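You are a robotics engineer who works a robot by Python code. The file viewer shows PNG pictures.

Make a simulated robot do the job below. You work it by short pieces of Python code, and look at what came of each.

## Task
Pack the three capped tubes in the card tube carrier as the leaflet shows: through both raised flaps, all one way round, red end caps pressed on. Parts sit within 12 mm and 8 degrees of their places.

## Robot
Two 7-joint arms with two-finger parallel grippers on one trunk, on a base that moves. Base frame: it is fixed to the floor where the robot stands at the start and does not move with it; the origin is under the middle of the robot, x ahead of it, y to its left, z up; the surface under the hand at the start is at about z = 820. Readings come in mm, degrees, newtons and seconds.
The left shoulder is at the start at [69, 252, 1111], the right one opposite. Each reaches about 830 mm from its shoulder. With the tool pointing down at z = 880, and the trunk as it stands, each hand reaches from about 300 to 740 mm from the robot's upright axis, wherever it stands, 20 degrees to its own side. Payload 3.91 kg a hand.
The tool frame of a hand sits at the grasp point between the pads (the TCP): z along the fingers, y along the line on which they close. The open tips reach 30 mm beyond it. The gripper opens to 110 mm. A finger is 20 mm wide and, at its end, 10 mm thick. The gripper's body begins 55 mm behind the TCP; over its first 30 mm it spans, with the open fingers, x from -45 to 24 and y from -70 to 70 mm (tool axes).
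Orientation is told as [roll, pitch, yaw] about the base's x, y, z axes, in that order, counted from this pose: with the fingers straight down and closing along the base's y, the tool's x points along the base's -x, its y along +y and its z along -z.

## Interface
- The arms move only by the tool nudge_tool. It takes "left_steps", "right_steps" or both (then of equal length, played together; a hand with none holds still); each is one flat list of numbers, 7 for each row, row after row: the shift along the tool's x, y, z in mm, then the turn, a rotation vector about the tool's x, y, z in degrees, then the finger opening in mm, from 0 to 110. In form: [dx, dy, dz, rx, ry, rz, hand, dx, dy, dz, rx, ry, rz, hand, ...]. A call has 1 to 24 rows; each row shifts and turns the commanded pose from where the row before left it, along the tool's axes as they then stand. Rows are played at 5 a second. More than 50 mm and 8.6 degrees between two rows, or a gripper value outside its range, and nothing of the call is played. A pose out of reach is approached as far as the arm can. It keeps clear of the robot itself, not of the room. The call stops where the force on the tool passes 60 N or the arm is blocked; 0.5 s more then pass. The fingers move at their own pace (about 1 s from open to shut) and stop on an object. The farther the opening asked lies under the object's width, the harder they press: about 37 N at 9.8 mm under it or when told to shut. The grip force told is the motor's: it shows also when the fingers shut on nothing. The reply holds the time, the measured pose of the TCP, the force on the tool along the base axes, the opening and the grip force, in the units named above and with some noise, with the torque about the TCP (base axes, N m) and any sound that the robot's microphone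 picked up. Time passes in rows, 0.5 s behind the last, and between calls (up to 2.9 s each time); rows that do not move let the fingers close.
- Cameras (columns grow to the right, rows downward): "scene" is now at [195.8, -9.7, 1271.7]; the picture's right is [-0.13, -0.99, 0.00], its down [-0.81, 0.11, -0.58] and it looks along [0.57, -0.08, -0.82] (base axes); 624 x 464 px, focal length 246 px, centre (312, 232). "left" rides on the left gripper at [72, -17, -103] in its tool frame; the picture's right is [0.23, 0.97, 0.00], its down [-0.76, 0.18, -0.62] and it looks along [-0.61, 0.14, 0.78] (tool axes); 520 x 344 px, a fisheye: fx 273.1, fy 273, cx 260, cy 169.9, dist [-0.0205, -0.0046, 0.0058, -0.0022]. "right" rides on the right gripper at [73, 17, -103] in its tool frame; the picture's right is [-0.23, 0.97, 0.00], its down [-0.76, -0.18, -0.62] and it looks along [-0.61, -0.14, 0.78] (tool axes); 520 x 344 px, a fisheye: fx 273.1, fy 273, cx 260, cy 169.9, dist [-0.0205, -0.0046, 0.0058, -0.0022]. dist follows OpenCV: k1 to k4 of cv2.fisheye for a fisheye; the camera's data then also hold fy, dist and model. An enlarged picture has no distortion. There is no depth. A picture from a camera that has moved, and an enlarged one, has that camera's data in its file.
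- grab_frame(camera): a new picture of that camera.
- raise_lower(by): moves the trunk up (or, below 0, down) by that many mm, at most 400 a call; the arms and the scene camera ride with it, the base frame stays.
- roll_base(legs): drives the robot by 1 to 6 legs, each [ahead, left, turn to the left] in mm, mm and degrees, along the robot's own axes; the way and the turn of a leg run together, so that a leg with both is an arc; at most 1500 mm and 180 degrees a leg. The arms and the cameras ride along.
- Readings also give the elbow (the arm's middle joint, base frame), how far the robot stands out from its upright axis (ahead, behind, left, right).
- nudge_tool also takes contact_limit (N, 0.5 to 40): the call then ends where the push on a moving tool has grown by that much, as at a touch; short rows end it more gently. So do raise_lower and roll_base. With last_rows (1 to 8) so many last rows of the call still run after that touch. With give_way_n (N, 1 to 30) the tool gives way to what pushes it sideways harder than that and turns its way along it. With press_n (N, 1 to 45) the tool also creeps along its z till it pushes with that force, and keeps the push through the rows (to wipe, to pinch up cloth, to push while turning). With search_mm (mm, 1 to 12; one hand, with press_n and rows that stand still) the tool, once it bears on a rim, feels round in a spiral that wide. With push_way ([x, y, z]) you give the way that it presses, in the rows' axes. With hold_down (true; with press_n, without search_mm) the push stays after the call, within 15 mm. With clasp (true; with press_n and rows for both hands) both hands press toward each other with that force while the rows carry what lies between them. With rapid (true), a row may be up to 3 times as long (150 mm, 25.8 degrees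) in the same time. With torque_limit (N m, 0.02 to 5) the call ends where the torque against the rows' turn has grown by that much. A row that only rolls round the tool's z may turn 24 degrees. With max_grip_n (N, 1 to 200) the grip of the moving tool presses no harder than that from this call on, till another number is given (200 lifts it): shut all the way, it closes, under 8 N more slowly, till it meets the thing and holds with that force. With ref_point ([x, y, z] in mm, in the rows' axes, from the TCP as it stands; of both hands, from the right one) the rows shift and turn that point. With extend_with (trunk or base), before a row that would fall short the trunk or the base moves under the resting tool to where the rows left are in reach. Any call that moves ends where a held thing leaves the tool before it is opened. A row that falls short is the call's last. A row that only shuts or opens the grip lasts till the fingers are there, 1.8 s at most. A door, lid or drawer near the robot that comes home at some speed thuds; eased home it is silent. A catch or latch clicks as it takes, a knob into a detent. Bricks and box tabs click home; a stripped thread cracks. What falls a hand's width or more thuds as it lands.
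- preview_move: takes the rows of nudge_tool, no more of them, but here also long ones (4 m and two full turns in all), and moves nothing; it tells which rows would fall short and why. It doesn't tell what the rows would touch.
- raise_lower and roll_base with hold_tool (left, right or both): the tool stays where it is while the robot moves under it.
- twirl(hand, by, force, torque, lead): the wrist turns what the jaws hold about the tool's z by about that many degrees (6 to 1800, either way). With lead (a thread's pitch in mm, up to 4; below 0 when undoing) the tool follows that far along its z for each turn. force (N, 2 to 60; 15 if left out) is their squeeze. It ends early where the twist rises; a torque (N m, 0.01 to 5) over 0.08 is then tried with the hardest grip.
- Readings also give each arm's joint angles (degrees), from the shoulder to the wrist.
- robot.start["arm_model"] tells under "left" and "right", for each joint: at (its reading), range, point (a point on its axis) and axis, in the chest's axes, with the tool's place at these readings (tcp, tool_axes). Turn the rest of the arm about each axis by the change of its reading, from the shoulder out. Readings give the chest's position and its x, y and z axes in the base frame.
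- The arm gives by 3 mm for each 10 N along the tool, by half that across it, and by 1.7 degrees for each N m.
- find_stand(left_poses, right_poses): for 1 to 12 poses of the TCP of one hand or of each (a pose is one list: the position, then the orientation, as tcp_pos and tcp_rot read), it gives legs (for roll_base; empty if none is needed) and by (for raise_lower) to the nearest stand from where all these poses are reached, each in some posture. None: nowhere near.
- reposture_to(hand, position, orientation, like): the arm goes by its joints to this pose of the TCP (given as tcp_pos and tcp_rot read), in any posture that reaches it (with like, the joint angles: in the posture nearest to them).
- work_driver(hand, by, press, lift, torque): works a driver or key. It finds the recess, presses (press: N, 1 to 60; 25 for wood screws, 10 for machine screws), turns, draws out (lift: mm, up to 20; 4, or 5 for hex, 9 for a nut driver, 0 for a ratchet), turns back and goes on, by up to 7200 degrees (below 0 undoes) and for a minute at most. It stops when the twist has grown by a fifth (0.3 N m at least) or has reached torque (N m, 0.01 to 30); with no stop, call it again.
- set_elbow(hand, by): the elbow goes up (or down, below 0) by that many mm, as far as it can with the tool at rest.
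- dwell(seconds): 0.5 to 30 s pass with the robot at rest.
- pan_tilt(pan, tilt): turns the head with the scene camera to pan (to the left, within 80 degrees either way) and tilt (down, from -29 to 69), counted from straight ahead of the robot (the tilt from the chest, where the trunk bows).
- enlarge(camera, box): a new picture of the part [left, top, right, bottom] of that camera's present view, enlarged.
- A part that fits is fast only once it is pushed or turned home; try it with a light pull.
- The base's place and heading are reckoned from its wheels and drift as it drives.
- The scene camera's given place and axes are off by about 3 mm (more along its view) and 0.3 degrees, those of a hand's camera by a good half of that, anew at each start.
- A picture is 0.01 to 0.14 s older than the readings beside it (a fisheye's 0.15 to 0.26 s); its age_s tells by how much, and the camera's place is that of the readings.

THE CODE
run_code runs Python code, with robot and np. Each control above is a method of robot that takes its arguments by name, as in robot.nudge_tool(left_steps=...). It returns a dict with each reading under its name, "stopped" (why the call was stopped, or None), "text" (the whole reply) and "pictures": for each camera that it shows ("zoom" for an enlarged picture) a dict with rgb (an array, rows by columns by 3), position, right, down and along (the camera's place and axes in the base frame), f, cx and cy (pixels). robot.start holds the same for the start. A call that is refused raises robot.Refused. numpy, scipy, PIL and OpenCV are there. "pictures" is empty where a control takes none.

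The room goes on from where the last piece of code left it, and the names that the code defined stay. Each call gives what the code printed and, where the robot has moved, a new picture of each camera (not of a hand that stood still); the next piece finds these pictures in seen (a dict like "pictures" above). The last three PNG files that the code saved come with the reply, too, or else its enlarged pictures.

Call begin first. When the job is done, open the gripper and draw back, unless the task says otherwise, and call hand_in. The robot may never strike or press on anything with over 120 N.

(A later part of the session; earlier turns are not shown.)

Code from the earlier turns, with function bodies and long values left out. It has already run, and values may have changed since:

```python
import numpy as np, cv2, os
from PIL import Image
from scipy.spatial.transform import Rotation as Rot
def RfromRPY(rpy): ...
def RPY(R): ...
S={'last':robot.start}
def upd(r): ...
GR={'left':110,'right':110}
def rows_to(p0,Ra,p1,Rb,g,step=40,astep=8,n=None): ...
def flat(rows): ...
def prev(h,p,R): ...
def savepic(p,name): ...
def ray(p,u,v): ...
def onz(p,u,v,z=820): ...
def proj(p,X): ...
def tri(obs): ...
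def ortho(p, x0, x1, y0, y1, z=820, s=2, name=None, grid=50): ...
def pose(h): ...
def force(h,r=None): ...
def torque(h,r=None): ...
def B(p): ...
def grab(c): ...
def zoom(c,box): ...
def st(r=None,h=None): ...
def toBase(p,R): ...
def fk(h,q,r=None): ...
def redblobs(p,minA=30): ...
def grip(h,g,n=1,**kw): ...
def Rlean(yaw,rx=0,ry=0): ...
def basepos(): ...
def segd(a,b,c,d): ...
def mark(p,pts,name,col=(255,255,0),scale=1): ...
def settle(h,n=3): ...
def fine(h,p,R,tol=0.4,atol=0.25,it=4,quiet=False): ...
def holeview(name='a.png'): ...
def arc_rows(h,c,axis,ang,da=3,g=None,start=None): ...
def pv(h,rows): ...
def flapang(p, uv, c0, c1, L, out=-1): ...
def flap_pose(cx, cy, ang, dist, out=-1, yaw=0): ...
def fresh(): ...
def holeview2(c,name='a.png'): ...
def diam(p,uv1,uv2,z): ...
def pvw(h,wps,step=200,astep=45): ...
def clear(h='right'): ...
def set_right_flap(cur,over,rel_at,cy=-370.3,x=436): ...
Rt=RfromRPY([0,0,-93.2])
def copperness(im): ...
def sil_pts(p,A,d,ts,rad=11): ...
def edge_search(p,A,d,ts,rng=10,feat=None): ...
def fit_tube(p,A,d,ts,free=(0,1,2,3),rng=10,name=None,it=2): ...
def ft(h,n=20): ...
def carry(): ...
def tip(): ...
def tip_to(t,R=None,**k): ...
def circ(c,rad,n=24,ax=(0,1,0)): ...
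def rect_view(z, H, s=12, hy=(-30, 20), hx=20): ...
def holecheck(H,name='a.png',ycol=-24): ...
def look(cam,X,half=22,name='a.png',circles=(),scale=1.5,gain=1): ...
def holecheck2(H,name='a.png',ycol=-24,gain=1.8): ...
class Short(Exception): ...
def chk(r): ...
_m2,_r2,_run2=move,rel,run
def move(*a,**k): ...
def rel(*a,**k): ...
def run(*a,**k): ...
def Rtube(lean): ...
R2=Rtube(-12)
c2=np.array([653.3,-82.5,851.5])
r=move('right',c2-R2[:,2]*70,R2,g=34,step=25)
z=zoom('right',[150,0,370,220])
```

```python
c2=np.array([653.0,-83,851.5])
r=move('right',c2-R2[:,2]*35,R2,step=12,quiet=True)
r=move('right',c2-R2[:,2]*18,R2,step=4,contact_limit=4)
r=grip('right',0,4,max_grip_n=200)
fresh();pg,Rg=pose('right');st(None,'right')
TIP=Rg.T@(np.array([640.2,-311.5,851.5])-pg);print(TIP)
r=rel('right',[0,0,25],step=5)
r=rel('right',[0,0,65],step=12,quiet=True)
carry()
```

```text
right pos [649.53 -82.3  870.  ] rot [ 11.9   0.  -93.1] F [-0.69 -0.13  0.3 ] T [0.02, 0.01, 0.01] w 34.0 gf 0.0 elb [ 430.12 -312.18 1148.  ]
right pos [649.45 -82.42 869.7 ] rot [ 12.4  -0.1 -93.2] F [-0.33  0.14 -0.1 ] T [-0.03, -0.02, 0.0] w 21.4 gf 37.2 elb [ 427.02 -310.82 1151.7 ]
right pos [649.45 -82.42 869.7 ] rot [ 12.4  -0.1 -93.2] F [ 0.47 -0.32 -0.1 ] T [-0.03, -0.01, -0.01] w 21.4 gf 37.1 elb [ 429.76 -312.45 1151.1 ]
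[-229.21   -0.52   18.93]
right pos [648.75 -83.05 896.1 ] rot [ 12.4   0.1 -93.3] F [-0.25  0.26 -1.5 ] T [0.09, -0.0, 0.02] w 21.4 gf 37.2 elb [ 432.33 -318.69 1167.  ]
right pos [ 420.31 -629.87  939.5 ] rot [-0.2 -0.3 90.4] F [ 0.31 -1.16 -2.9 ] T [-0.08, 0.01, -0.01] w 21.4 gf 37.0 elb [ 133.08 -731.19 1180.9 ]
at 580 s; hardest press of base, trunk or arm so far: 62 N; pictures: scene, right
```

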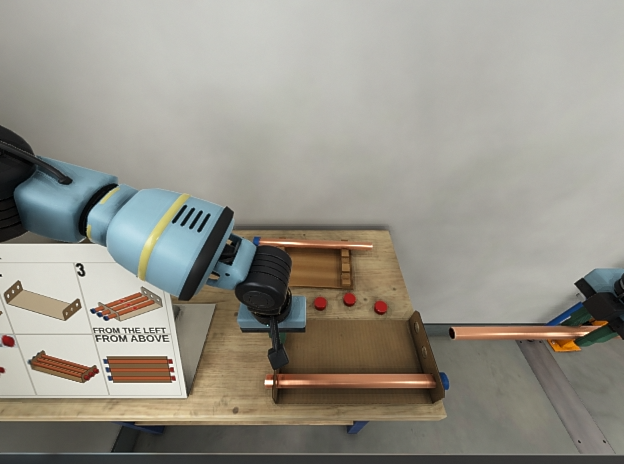

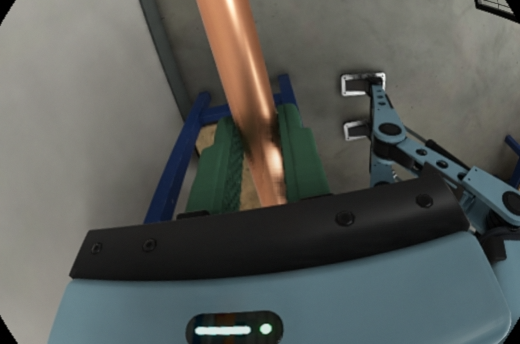

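```python
TIP=np.array([-229.2,0,18.9])
H=np.array([408.6,-367,853.3])
r=tip_to([408.6,-400,870],step=15,quiet=True)
r=tip_to([408.6,-377,855.3],step=6)
z=holecheck(H,'a.png')
```

```text
right pos [ 408.  -606.   875.2] rot [ 0.2 -0.3 89.9] F [ 0.7  -0.48 -2.1 ] T [-0.09, 0.02, -0.03] w 21.4 gf 37.0 elb [ 148.73 -727.3  1176.  ]
tube x (scene) -2.86 width 23.14 kin tip [ 408.08 -376.65  857.5 ] F [ 0.   0.  -1.4] T [-0.09  0.02  0.  ]
at 585 s; hardest press of base, trunk or arm so far: 62 N; pictures: scene, right, a.png
```

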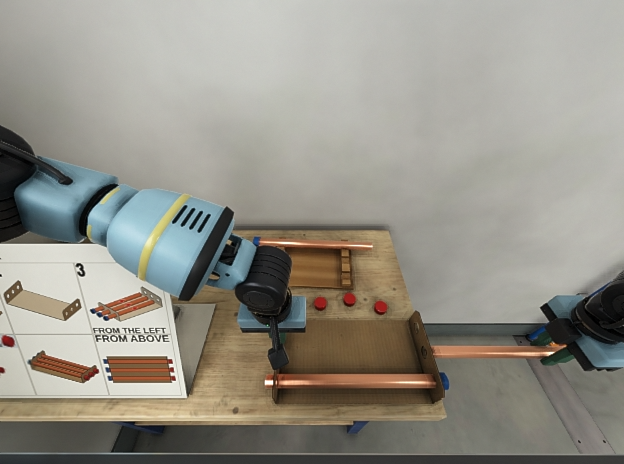

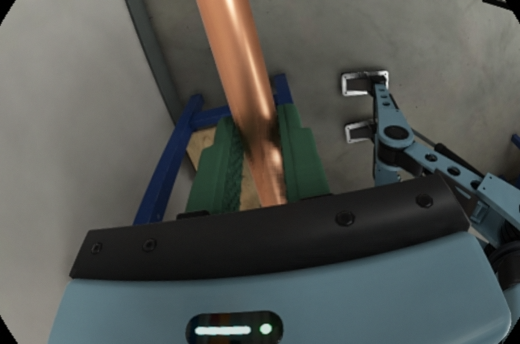

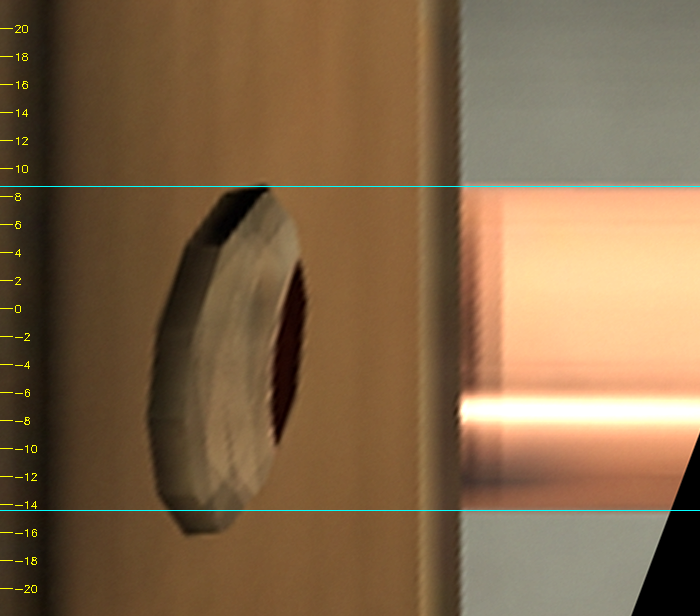

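```python
r=rel('right',[0,3.5,0],n=3,quiet=True)
z=holecheck(H,'a.png')
r=rel('right',[0,2,0],n=2,quiet=True)
z=holecheck(H,'b.png')
```

```text
tube x (scene) -2.93 width 23.14 kin tip [ 409.1  -371.74  855.5 ] F [-0.3  -0.05 -2.6 ] T [-0.1  -0.03 -0.02]
tube x (scene) -2.96 width 23.07 kin tip [ 409.74 -371.32  856.5 ] F [ 0.08  0.12 -1.7 ] T [-0.12 -0.05  0.01]
at 588 s; hardest press of base, trunk or arm so far: 62 N; pictures: scene, right, a.png, b.png
```

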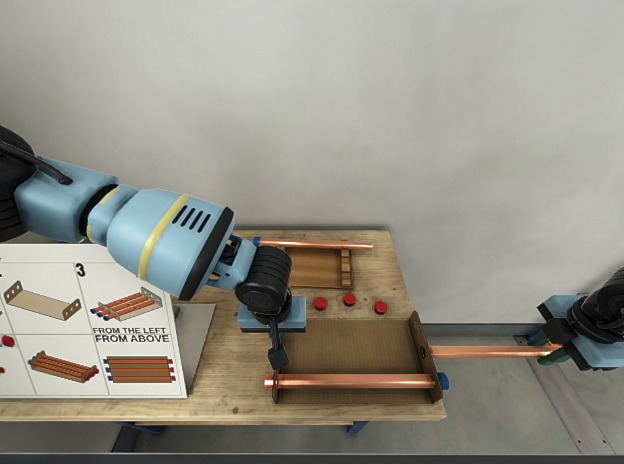

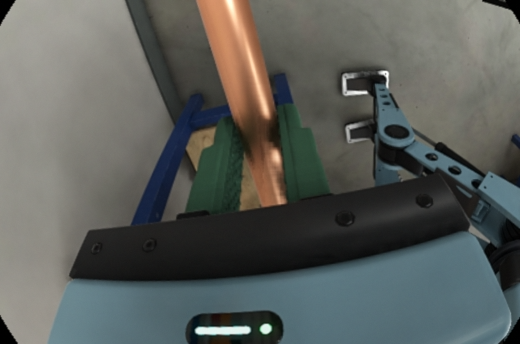

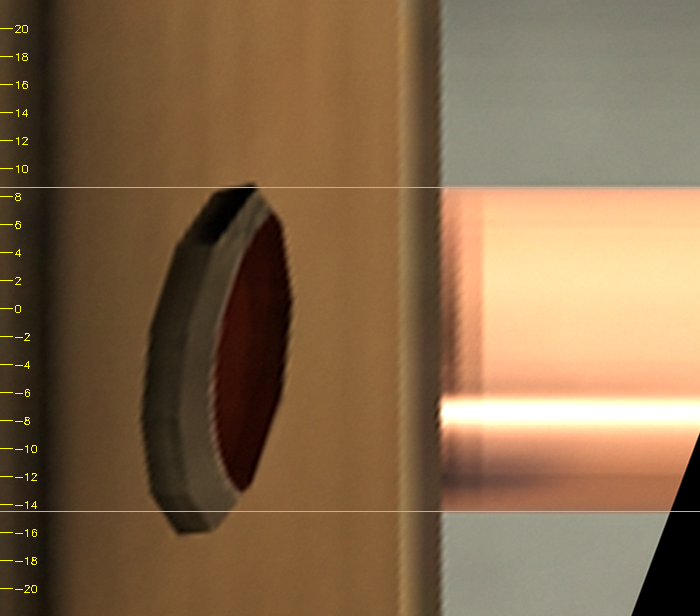

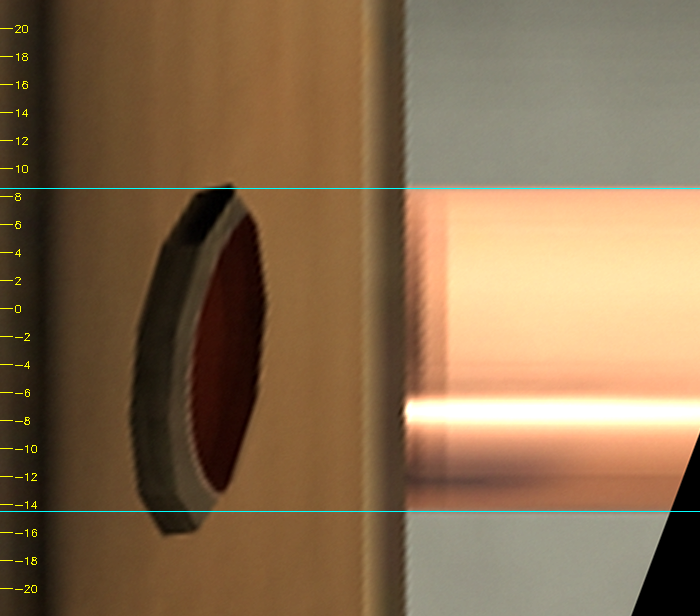

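```python
r=rel('right',[0.3,1.5,-1.7],n=2,quiet=True)
z=holecheck(H,'a.png')
r=rel('right',[0.1,0,-1.0],n=2,quiet=True)
z=holecheck(H,'b.png')
```

```text
tube x (scene) -3.29 width 23.0 kin tip [ 408.86 -369.86  853.9 ] F [ 0.44  0.39 -2.1 ] T [-0.08 -0.   -0.01]
tube x (scene) -3.46 width 22.93 kin tip [ 408.98 -369.43  854.1 ] F [ 0.69  0.13 -1.6 ] T [-0.06  0.02 -0.01]
at 592 s; hardest press of base, trunk or arm so far: 62 N; pictures: scene, right, a.png, b.png
```

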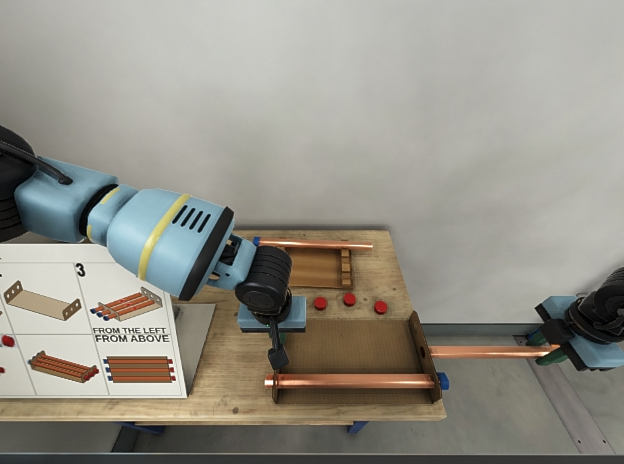

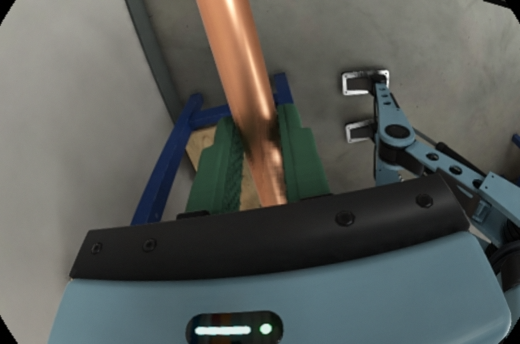

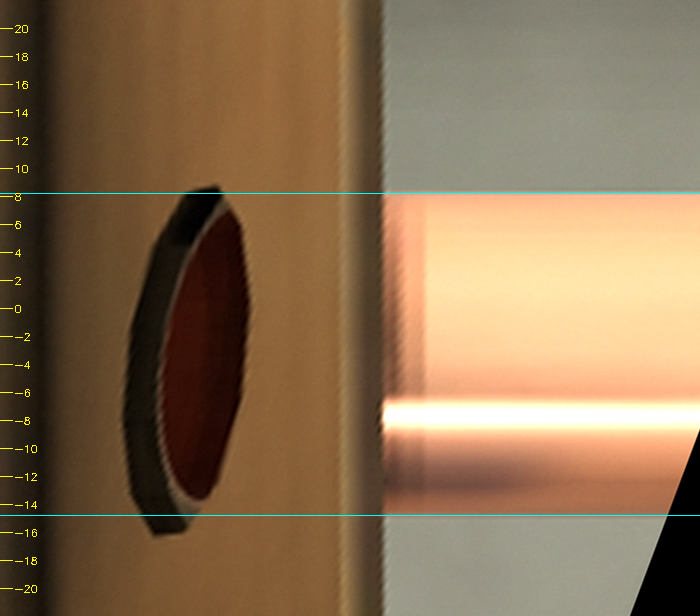

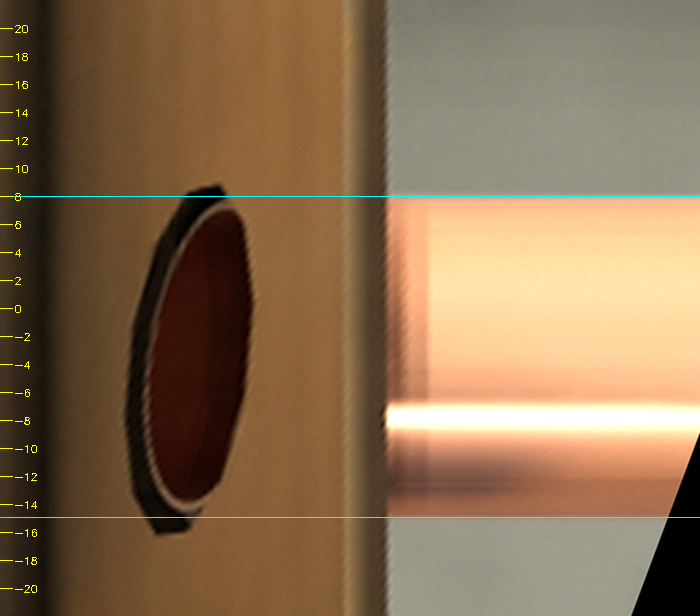

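```python
r=rel('right',[0,4,-0.3],n=4,contact_limit=3)
z=holecheck(H,'a.png')
```

```text
right pos [ 408.92 -594.96  871.8 ] rot [ 0.3 -0.1 89.9] F [ 1.21 -0.49 -3.1 ] T [-0.08, 0.01, 0.03] w 21.4 gf 36.9 elb [ 152.74 -728.09 1173.9 ]
tube x (scene) -3.36 width 23.0 kin tip [ 409.22 -365.72  853.1 ] F [-0.23  1.28 -1.4 ] T [-0.1  -0.02  0.02]
at 594 s; hardest press of base, trunk or arm so far: 62 N; pictures: scene, right, a.png
```

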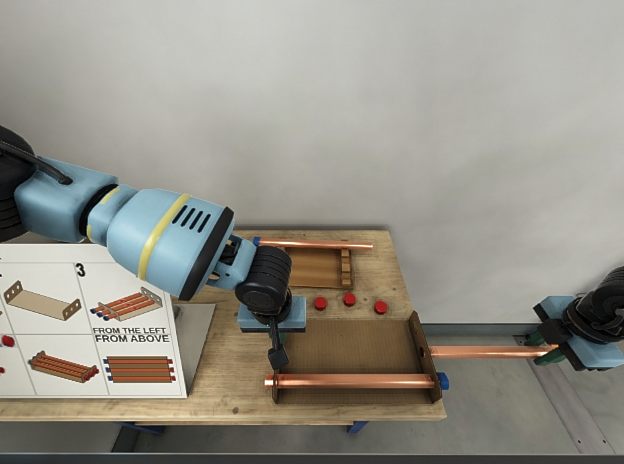

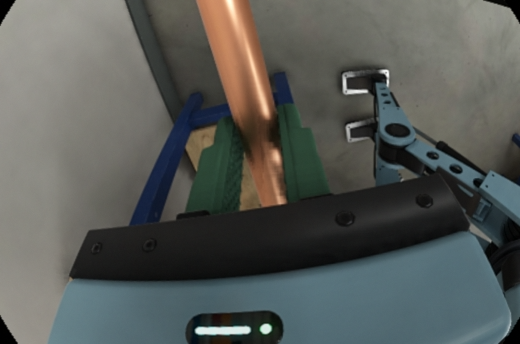

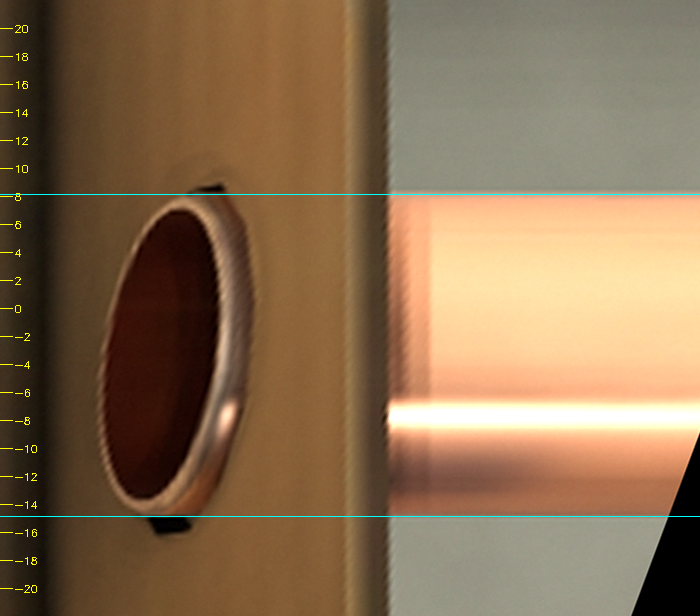

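```python
r=run('right',[[-5,0,0.02,0,0,0,0]]*21,contact_limit=4)
z=holecheck(H,'a.png')
if not r['stopped']:
    r=run('right',[[-5,0,0.02,0,0,0,0]]*20,contact_limit=4)
    r=upd(robot.dwell(seconds=1.5));st(r,'right');print(r['right_joint angles'])
z=zoom('scene',[300,300,520,420])
```

```text
right pos [ 409.1  -490.71  871.2 ] rot [ 0.3 -0.1 89.9] F [-0.79 -0.14 -2.1 ] T [-0.07, 0.01, 0.02] w 21.4 gf 37.0 elb [ 226.34 -709.19 1176.8 ]
tube x (scene) -3.71 width 22.86 kin tip [ 409.34 -261.66  853.  ] F [ 0.09 -0.49 -1.7 ] T [-0.08  0.03 -0.01]
right pos [ 407.4  -390.57  871.2 ] rot [ 0.3 -0.1 89.9] F [ 1.02 -0.02 -2.2 ] T [-0.09, 0.0, 0.0] w 21.4 gf 36.7 elb [ 310.55 -663.34 1170.2 ]
right pos [ 407.18 -390.51  871.3 ] rot [ 0.3 -0.1 89.9] F [ 0.8  -0.46 -2.3 ] T [-0.07, 0.02, 0.04] w 21.4 gf 36.8 elb [ 310.55 -663.34 1170.2 ]
[110.2, 57.0, -115.0, 130.1, -107.6, 70.8, 166.2]
at 605 s; hardest press of base, trunk or arm so far: 62 N; pictures: scene, right, a.png
```

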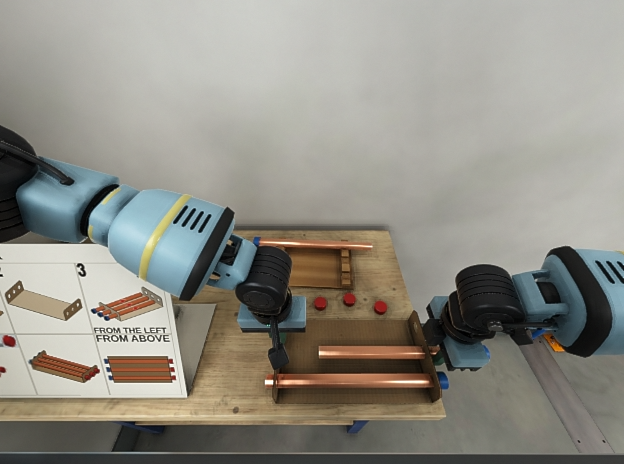

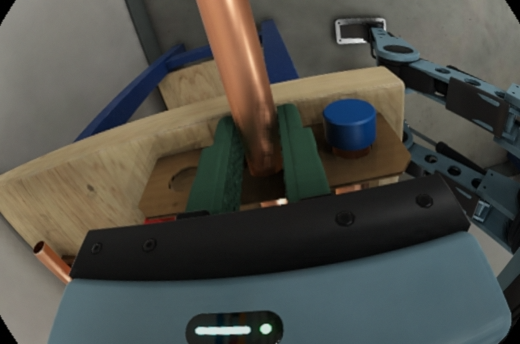

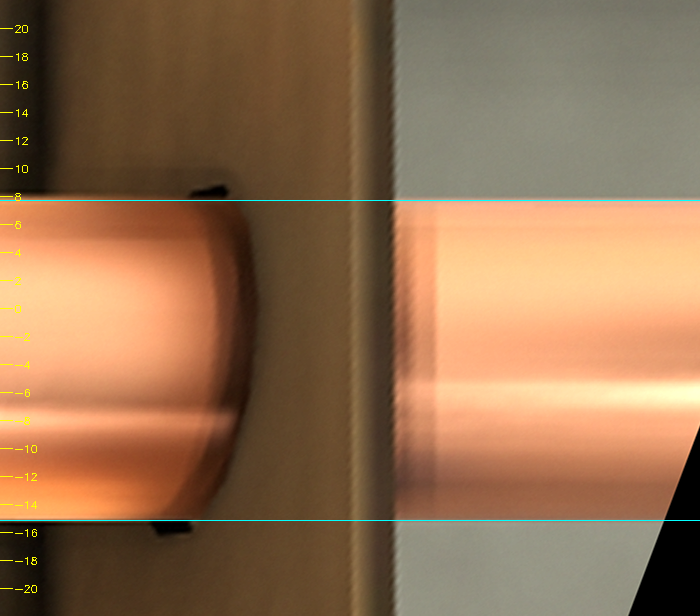

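```python
def regrip(xl):
    global TIP
    fresh()
    r=run('right',arc_rows('right',[xl,-368,853],[1,0,0],-4.9,0.7),contact_limit=4)
    r=grip('right',26,3)
    GR['right']=34
    r=run('right',[[0,0,0,0,0,0,34]]+[[0,0,-12,0,0,0,34]]*5+[[-21,0,0,0,0,0,34]]*2,quiet=True)
    r=run('right',[[0,0,6,0,0,0,34]]*10,contact_limit=4)
    if r['stopped']: raise Short('touch')
    r=grip('right',0,4)
    fresh()
    TIP=TIP+np.array([42.,0,0]);print(tip())
    r=run('right',arc_rows('right',[xl,-368,852.7],[1,0,0],5.1,0.7),contact_limit=5)
    r=rel('right',[0,0,0.9],n=2)
    r=upd(robot.dwell(seconds=1.5));st(r,'right');print(tip())
r=run('right',[[-2,0,0,0,0,0,0]],contact_limit=4)
regrip(408.6)
pv('right',[[-26,0,0,0,0,0,0]]*4+[[0,0,-25,0,0,0,0]]*3)
```

```text
right pos [ 407.88 -388.76  871.  ] rot [ 0.3 -0.1 89.9] F [ 0.25  0.86 -1.5 ] T [-0.11, -0.0, -0.01] w 21.4 gf 37.3 elb [ 316.74 -663.83 1171.2 ]
right pos [ 409.96 -385.12  873.  ] rot [ 0.2  4.7 89.9] F [ 0.55  0.31 -1.3 ] T [-0.01, -0.02, 0.03] w 21.4 gf 37.1 elb [ 332.44 -648.54 1171.1 ]
right pos [ 409.99 -385.32  873.  ] rot [ 0.2  4.7 89.9] F [-0.23  0.16  0.5 ] T [-0.05, 0.01, -0.05] w 26.6 gf 0.1 elb [ 332.44 -648.54 1171.1 ]
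right pos [ 408.74 -344.68  869.7 ] rot [ 0.1  4.7 90. ] F [-0.46 -0.8   0.5 ] T [0.01, 0.0, 0.03] w 34.4 gf 0.1 elb [ 329.13 -624.44 1073.3 ]
right pos [ 408.75 -344.78  869.6 ] rot [ 0.1  4.7 90. ] F [-0.31  0.04 -0.6 ] T [-0.0, 0.02, 0.0] w 21.4 gf 36.7 elb [ 329.13 -624.44 1073.3 ]
[ 408.7  -159.66  835.42]
right pos [ 408.69 -344.99  872.2 ] rot [ 0.1 -0.2 90.1] F [-0.09  0.49  0.2 ] T [-0.06, -0.01, 0.02] w 21.4 gf 36.9 elb [ 313.59 -640.01 1079.  ]
right pos [ 408.59 -345.01  872.3 ] rot [ 0.1 -0.3 90.1] F [-0.88  0.35 -2.7 ] T [0.01, 0.0, -0.02] w 21.4 gf 36.4 elb [ 315.2  -638.29 1076.4 ]
right pos [ 408.83 -345.17  872.6 ] rot [ 0.2 -0.4 90. ] F [ 0.05 -0.8  -0.9 ] T [-0.01, -0.0, 0.0] w 21.4 gf 36.7 elb [ 315.2  -638.29 1076.4 ]
[ 408.76 -157.84  855.01]
right hand would fall short: row 6, 7 (row 6: joint 6, 7 at its end (1 is at the shoulder); short by 6.0 mm and 0.0 degrees; another posture of the arm reaches the last pose; with extend_with the robot looks for a place from which the rows are in reach)
at 621 s; hardest press of base, trunk or arm so far: 62 N; pictures: scene, right
```

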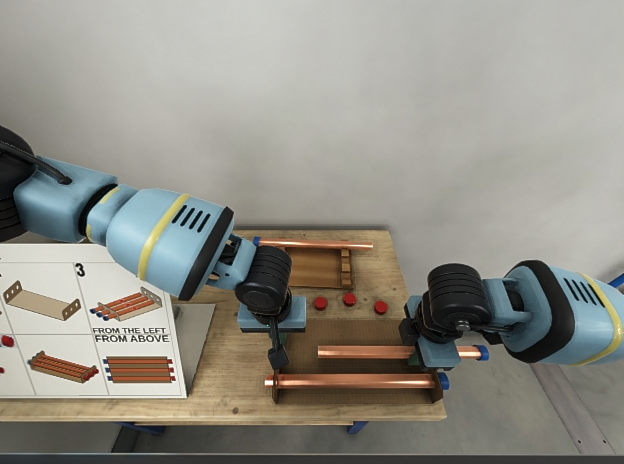

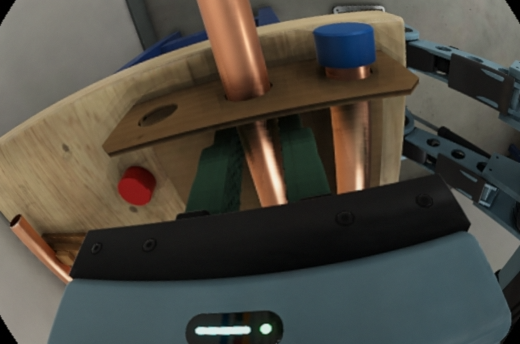

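```python
r=rel('right',[0,70,0],step=5,contact_limit=4)
r=upd(robot.dwell(seconds=1.5));st(r);print(tip())
H2=np.array([408.2,-82,853.2])
def leftcheck(H2,name='a.png',gain=1.6):
    fresh();p=grab('left');u,v=proj(p,H2+[0,-8,0])
    v=max(v,46);z=zoom('left',[u-45,v-45,u+45,v+45])
    s=14;im=rect_view(z,H2,s,(-30,15),22)
    out=np.clip(im*gain,0,255).astype(np.uint8)
    for k in range(-20,21,2):
        rr=int((22-k)*s);cv2.line(out,(0,rr),(12,rr),(255,255,0),1);cv2.putText(out,str(k),(14,rr+4),0,0.35,(255,255,0),1)
    Image.fromarray(out).save(name);print('cam',z['position']);return z
z=leftcheck(H2,'a.png')
z=holecheck2(H2,'b.png')
```

```text
right pos [ 409.5  -275.71  871.9 ] rot [ 0.1 -0.2 90.1] F [ 0.78 -0.37 -1.2 ] T [-0.02, -0.01, -0.01] w 21.4 gf 36.3 elb [ 338.99 -575.66 1025.7 ]
left pos [434.83 -79.71 882.4 ] rot [0.1 0.  0.2] F [ 0.35 -0.24 -0.5 ] T [-0.02, -0.02, -0.01] w 2.5 gf 30.0 elb [ 430.29  182.68 1236.2 ]
right pos [ 409.67 -276.08  871.8 ] rot [ 0.1 -0.2 90.1] F [-0.75 -0.34 -1.7 ] T [-0.04, 0.01, 0.01] w 21.4 gf 36.7 elb [ 338.99 -575.66 1025.7 ]
[409.31 -88.82 853.55]
cam [362.35 -96.37 985.3 ]
tube x (scene) -2.93 width 23.0 kin tip [409.31 -88.82 853.55] F [-0.11 -0.53 -1.8 ] T [-0.01  0.04  0.  ]
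at 627 s; hardest press of base, trunk or arm so far: 62 N; pictures: scene, right, a.png, b.png
```

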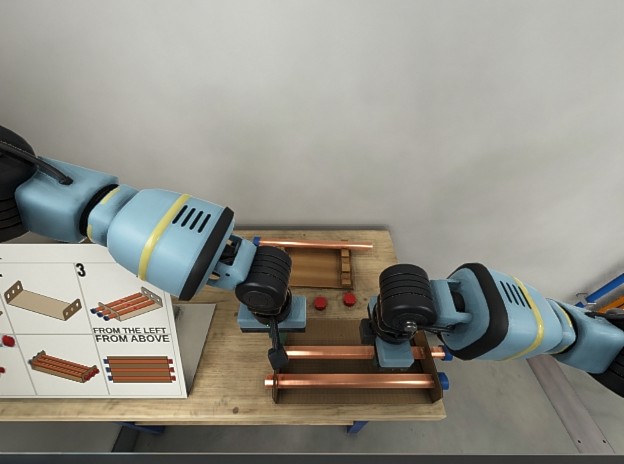

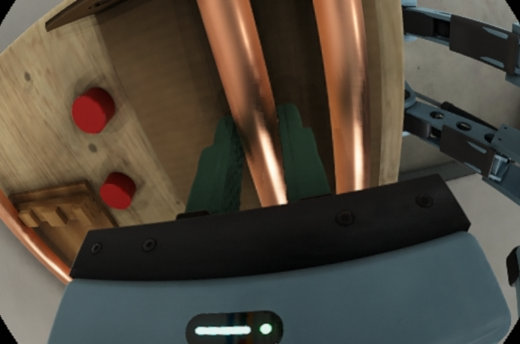

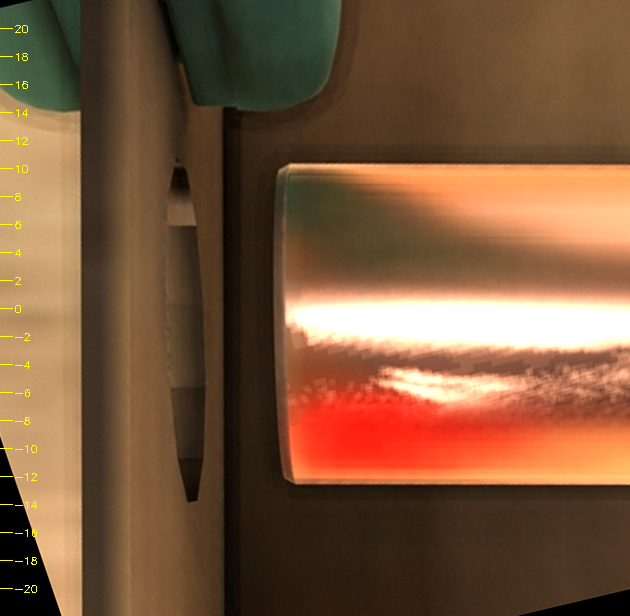

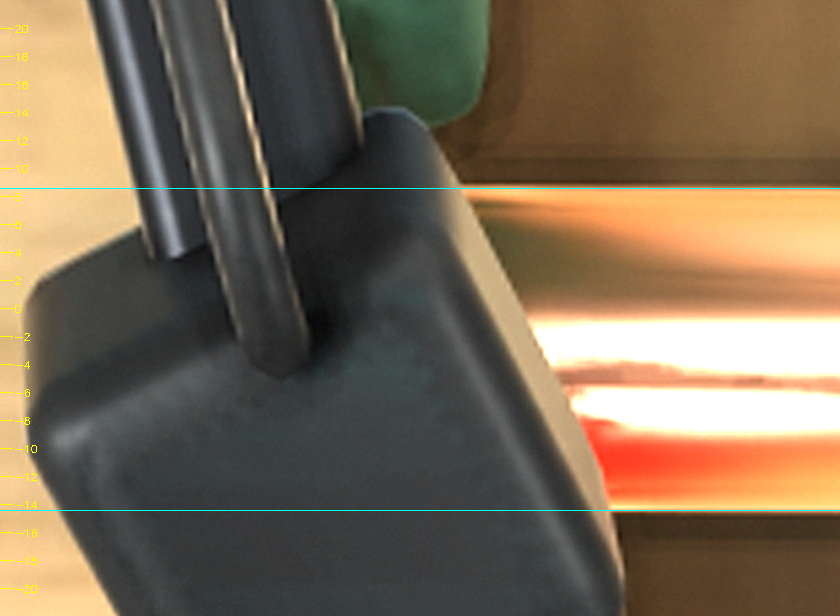

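```python
r=rel('right',[-0.35,3,-0.1],n=2,quiet=True)
r=rel('right',[0,8,0],n=8,contact_limit=2.5)
r=upd(robot.dwell(seconds=1));st(r)
z=leftcheck(H2,'a.png')
```

```text
right pos [ 407.48 -264.18  872.2 ] rot [ 0.  -0.2 90.1] F [-0.38 -0.17 -2.2 ] T [-0.02, -0.0, -0.03] w 21.4 gf 36.8 elb [ 345.5  -562.98 1013.9 ]
left pos [434.83 -79.71 882.4 ] rot [0.1 0.  0.2] F [-0.13  0.18 -1.5 ] T [0.01, -0.01, -0.02] w 2.5 gf 30.4 elb [ 430.29  182.68 1236.2 ]
right pos [ 407.39 -264.2   872.2 ] rot [ 0.3 -0.2 90.2] F [-0.55  0.2  -2.4 ] T [-0.04, 0.02, 0.03] w 21.4 gf 36.8 elb [ 345.5  -562.98 1013.9 ]
cam [362.35 -96.37 985.4 ]
at 632 s; hardest press of base, trunk or arm so far: 62 N; pictures: scene, right, a.png
```

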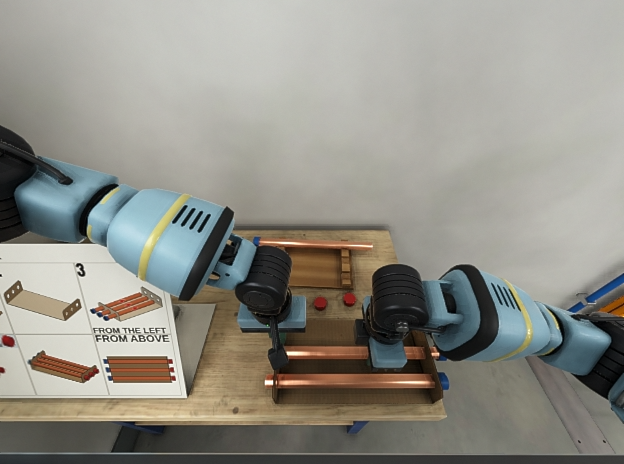

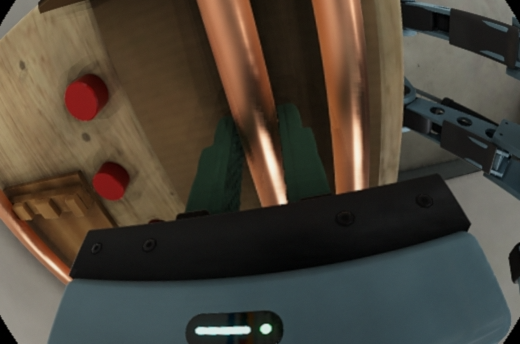

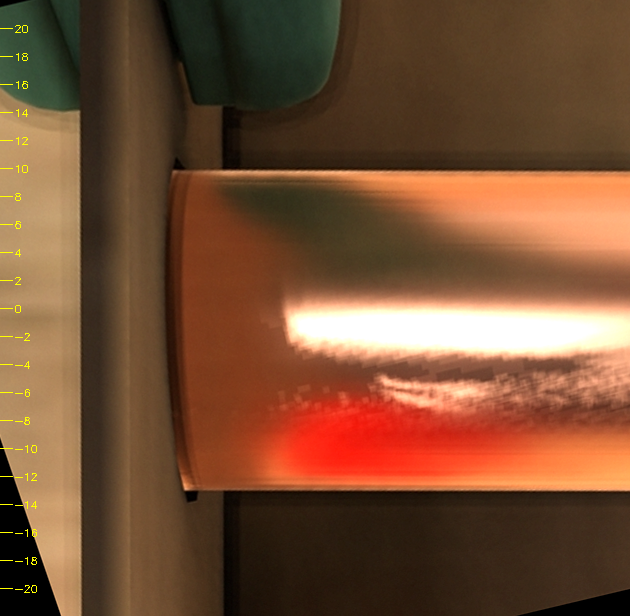

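```python
r=rel('right',[0,19,0],step=3,contact_limit=3)
r=grip('right',34,3)
pv('right',[[30,0,0,0,0,0,34]]*3+[[0,0,-25,0,0,0,34]]*3)
r=run('right',[[10,0,-1,0,0,0,34]]*8,contact_limit=4)
r=run('right',[[0,0,-12,0,0,0,34]]*6)
r=move('right',[480,-400,980],[0,0,150],quiet=True)
fresh()
z=zoom('scene',[250,300,480,430])
```

```text
right pos [ 408.4  -245.92  873.  ] rot [ 0.2 -0.4 90. ] F [-0.3  -0.56 -2.9 ] T [0.02, -0.03, -0.01] w 21.4 gf 37.3 elb [ 346.46 -543.28  996.9 ]
right pos [ 408.4  -245.92  873.1 ] rot [ 0.2 -0.4 90. ] F [-0.42 -0.48  0.  ] T [-0.0, 0.01, -0.01] w 34.4 gf 0.0 elb [ 346.46 -543.28  996.9 ]
every row is in reach
right pos [ 408.62 -325.79  880.3 ] rot [ 0.2 -0.2 90.1] F [-0.29 -0.66 -0.2 ] T [0.02, 0.0, 0.02] w 34.4 gf 0.0 elb [ 303.86 -614.14 1019.8 ]
right pos [ 409.81 -326.18  952.6 ] rot [ 0.2 -0.2 90.1] F [ 0.03 -0.71  0.4 ] T [-0.03, 0.02, 0.04] w 34.4 gf 0.2 elb [ 333.98 -614.3  1059.  ]
at 644 s; hardest press of base, trunk or arm so far: 62 N; pictures: scene, right, 822_zoom.png
```

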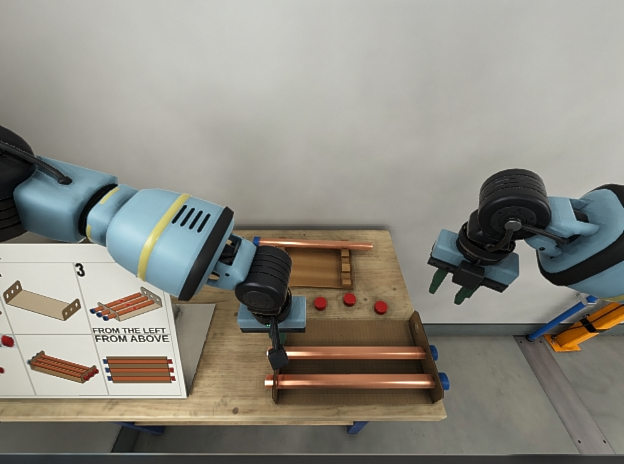

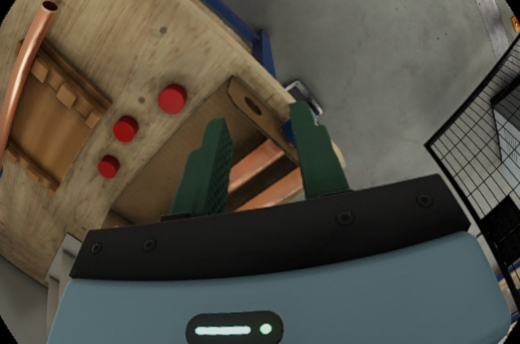

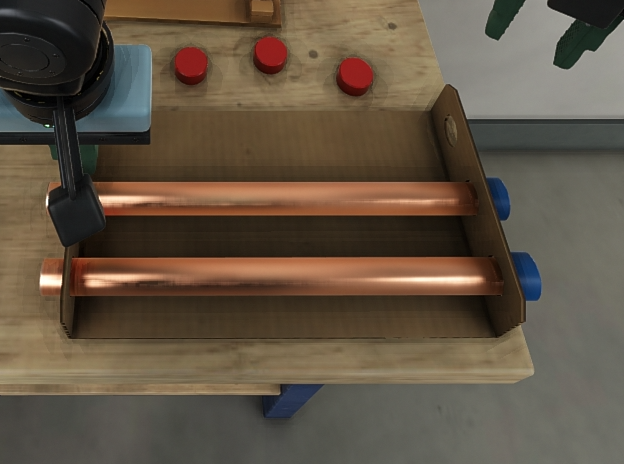

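```python
r=upd(robot.set_elbow(hand='right',by=120))
r=move('right',[520,-400,980],[0,0,-150],quiet=True)
r=move('right',[600,-300,970],Rtube(-10),g=32,quiet=True)
R2=Rtube(-21);c2=np.array([703.3,-84.5,851.5])
pvw('right',[(c2-R2[:,2]*70,R2),(c2-R2[:,2]*19,R2),(c2-R2[:,2]*19+[0,0,90],R2)],step=60,astep=10)
r=move('right',c2-R2[:,2]*70,R2,g=32,step=25)
fresh()
z=zoom('right',[150,0,370,220]);savepic(z,'b.png')
ortho(z,640,760,-150,0,z=851.5,s=5,name='a.png',grid=10)
```

```text
[4, 5, 7] every row is in reach
right pos [676.67 -85.05 916.4 ] rot [ 20.9   0.  -93.2] F [-0.12  0.08  0.1 ] T [-0.05, -0.03, 0.06] w 31.5 gf 0.1 elb [ 435.04 -321.24 1169.2 ]
at 654 s; hardest press of base, trunk or arm so far: 62 N; pictures: scene, right, b.png, a.png
```

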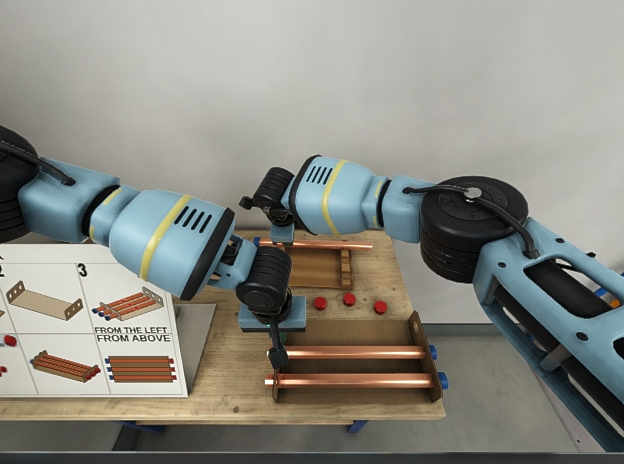

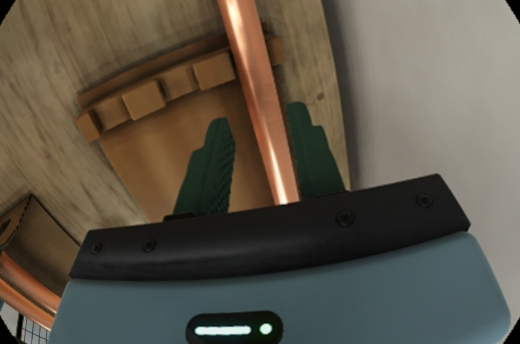

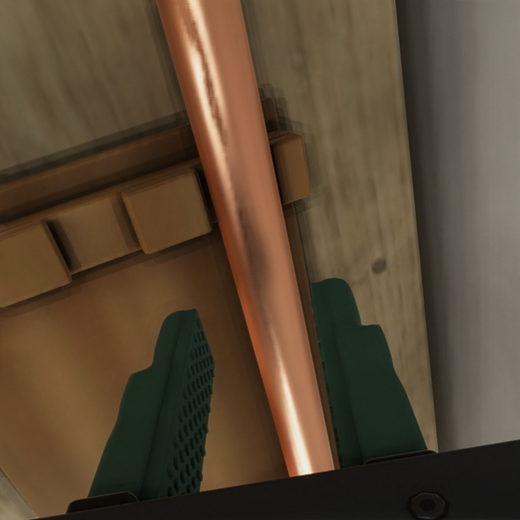

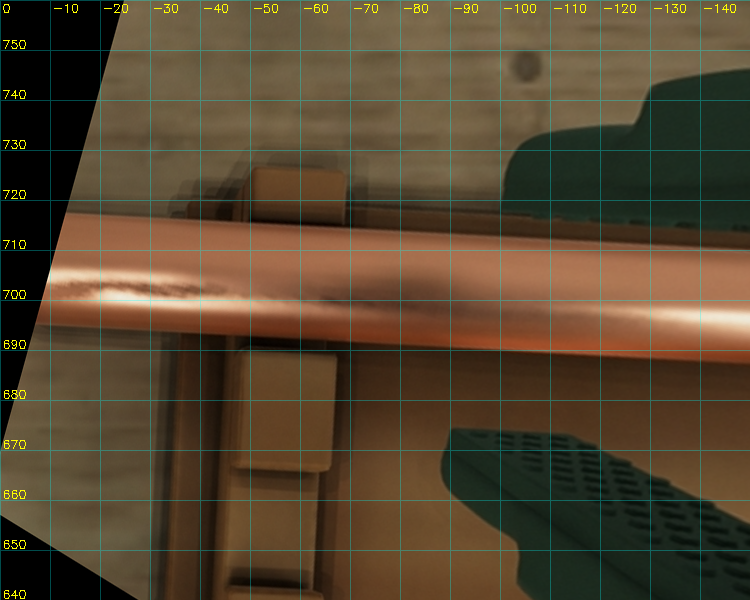

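```python
c2=np.array([702.4,-84.5,851.5])
r=move('right',c2-R2[:,2]*36,R2,step=12,quiet=True)
r=move('right',c2-R2[:,2]*19,R2,step=4,contact_limit=4)
r=grip('right',0,4,max_grip_n=200)
fresh();pg,Rg=pose('right');st(None,'right')
TIP=Rg.T@(np.array([689.8,-314.5,851.5])-pg);print(TIP)
r=rel('right',[0,0,25],step=5)
r=rel('right',[0,0,65],step=12,quiet=True)
carry()
TIP=np.array([TIP[0],0,19.0])
H=np.array([458.6,-367,853.3])
r=tip_to([458.6,-402,870],step=15,quiet=True)
r=tip_to([458.6,-378,855.3],step=6)
z=holecheck(H,'a.png')
```

```text
right pos [694.64 -82.15 868.8 ] rot [ 20.8   0.  -93.1] F [-0.61 -0.01  0.3 ] T [0.01, -0.03, 0.03] w 31.5 gf 0.1 elb [ 421.71 -293.5  1130.9 ]
right pos [694.38 -84.03 869.5 ] rot [ 20.9   0.  -93.1] F [ 0.64 -0.19  1.5 ] T [-0.0, -0.04, 0.02] w 21.6 gf 37.1 elb [ 418.51 -296.01 1132.3 ]
right pos [694.28 -84.05 869.5 ] rot [ 20.9   0.  -93.1] F [ 1.28 -0.88  2.1 ] T [-0.04, -0.08, 0.01] w 21.6 gf 36.9 elb [ 418.51 -296.01 1132.3 ]
[-230.35    1.04   19.67]
right pos [694.95 -82.71 894.5 ] rot [ 20.8   0.2 -93.1] F [-0.59 -0.11 -1.7 ] T [0.09, 0.01, -0.02] w 21.6 gf 37.4 elb [ 424.86 -302.37 1149.8 ]
right pos [ 420.69 -629.19  941.4 ] rot [ 0.3  0.1 89.7] F [ 0.95  0.38 -2.3 ] T [-0.09, 0.01, 0.02] w 21.6 gf 37.1 elb [ 133.02 -731.4  1183.8 ]
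right pos [ 458.15 -608.39  873.4 ] rot [-0.1 -0.1 90.2] F [-0.08  1.   -2.4 ] T [-0.11, 0.02, 0.01] w 21.6 gf 37.1 elb [ 193.82 -723.09 1175.5 ]
tube x (scene) -4.68 width 23.79 kin tip [ 457.5  -378.08  854.8 ] F [-0.04 -0.31 -1.4 ] T [-0.08  0.02  0.  ]
at 682 s; hardest press of base, trunk or arm so far: 62 N; pictures: scene, right, a.png
```

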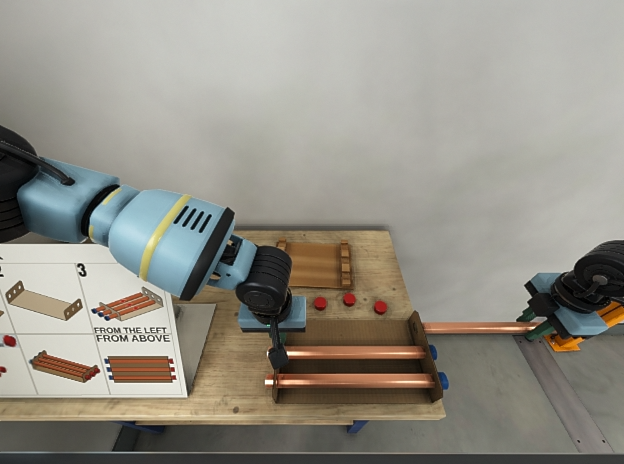

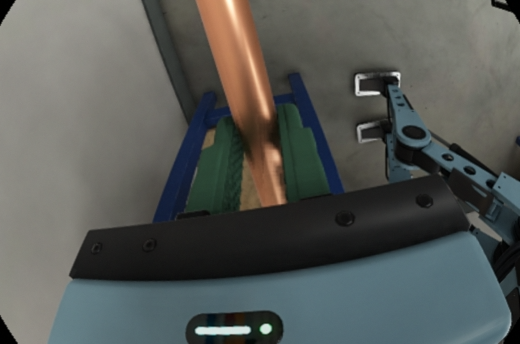

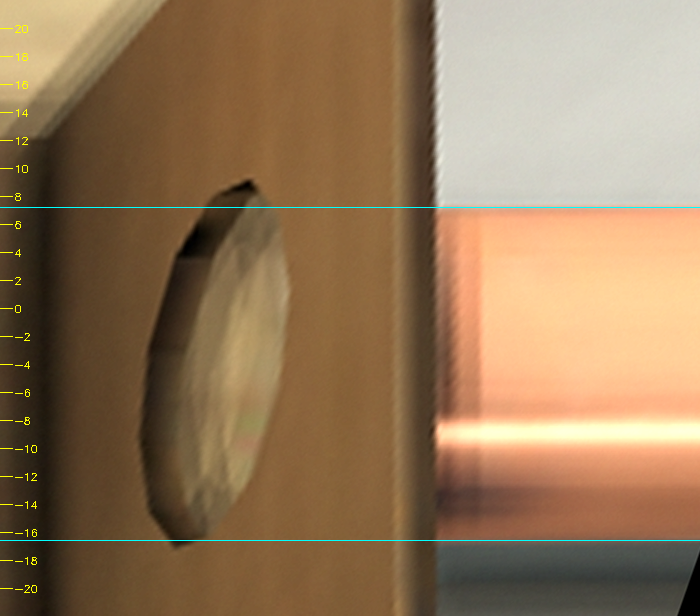

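```python
r=rel('right',[1.6,5.5,0],n=3,quiet=True)
z=holecheck(H,'a.png')
r=rel('right',[0,2.5,0],n=2,quiet=True)
z=holecheck(H,'b.png')
```

```text
tube x (scene) -3.46 width 23.79 kin tip [ 459.25 -372.68  856.1 ] F [-1.08 -0.2  -2.3 ] T [-0.1   0.04  0.  ]
tube x (scene) -3.21 width 23.86 kin tip [ 459.48 -370.6   856.5 ] F [ 1.34 -0.67 -2.8 ] T [-0.1   0.01  0.  ]
at 685 s; hardest press of base, trunk or arm so far: 62 N; pictures: scene, right, a.png, b.png
```

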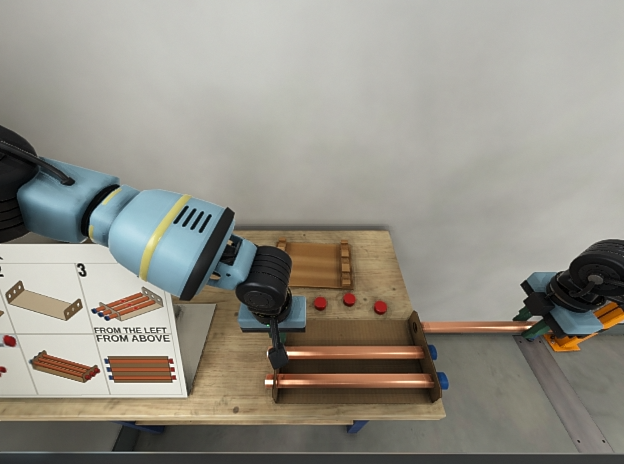

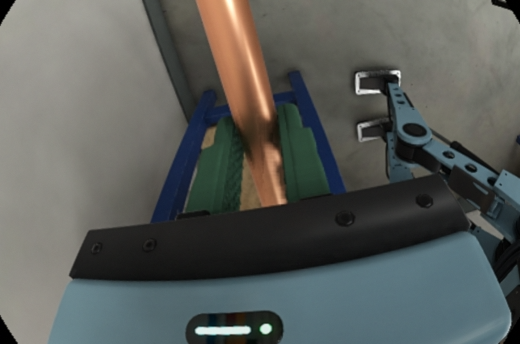

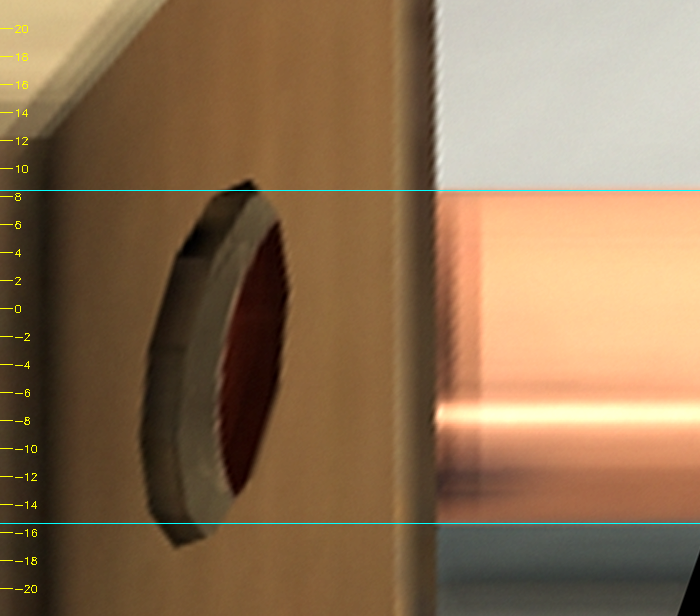

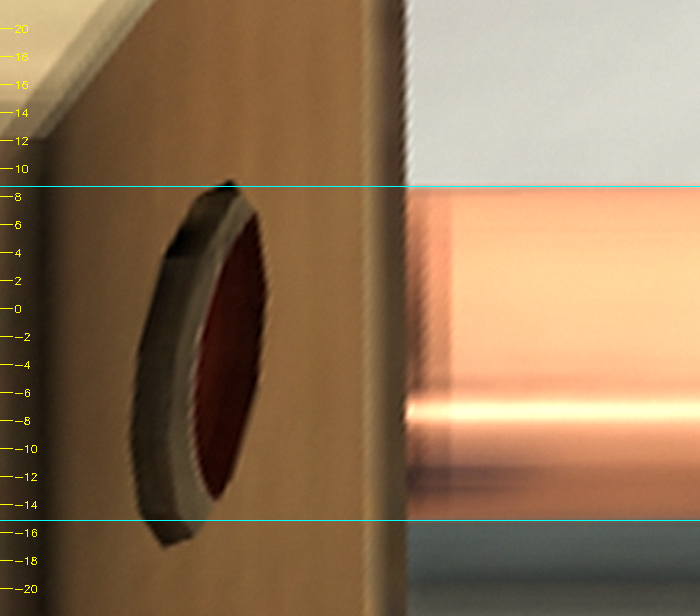

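```python
r=rel('right',[0.4,1.5,-1.7],n=2,quiet=True)
r=rel('right',[0.1,0,-1.1],n=2,quiet=True)
z=holecheck(H,'a.png')
r=rel('right',[0,3,-0.3],n=3,contact_limit=3)
z=holecheck(H,'b.png')
```

```text
tube x (scene) -3.96 width 23.79 kin tip [ 458.49 -369.09  854.  ] F [ 0.56 -0.3  -1.3 ] T [-0.12  0.02  0.  ]
right pos [ 460.75 -595.41  871.2 ] rot [ 0.1 -0.2 90.2] F [-0.22  0.67 -1.7 ] T [-0.09, -0.01, -0.02] w 21.6 gf 36.7 elb [ 200.08 -717.88 1171.9 ]
tube x (scene) -4.0 width 23.71 kin tip [ 459.53 -365.12  852.7 ] F [-0.12  0.08 -2.6 ] T [-0.07 -0.01 -0.01]
at 690 s; hardest press of base, trunk or arm so far: 62 N; pictures: scene, right, a.png, b.png
```

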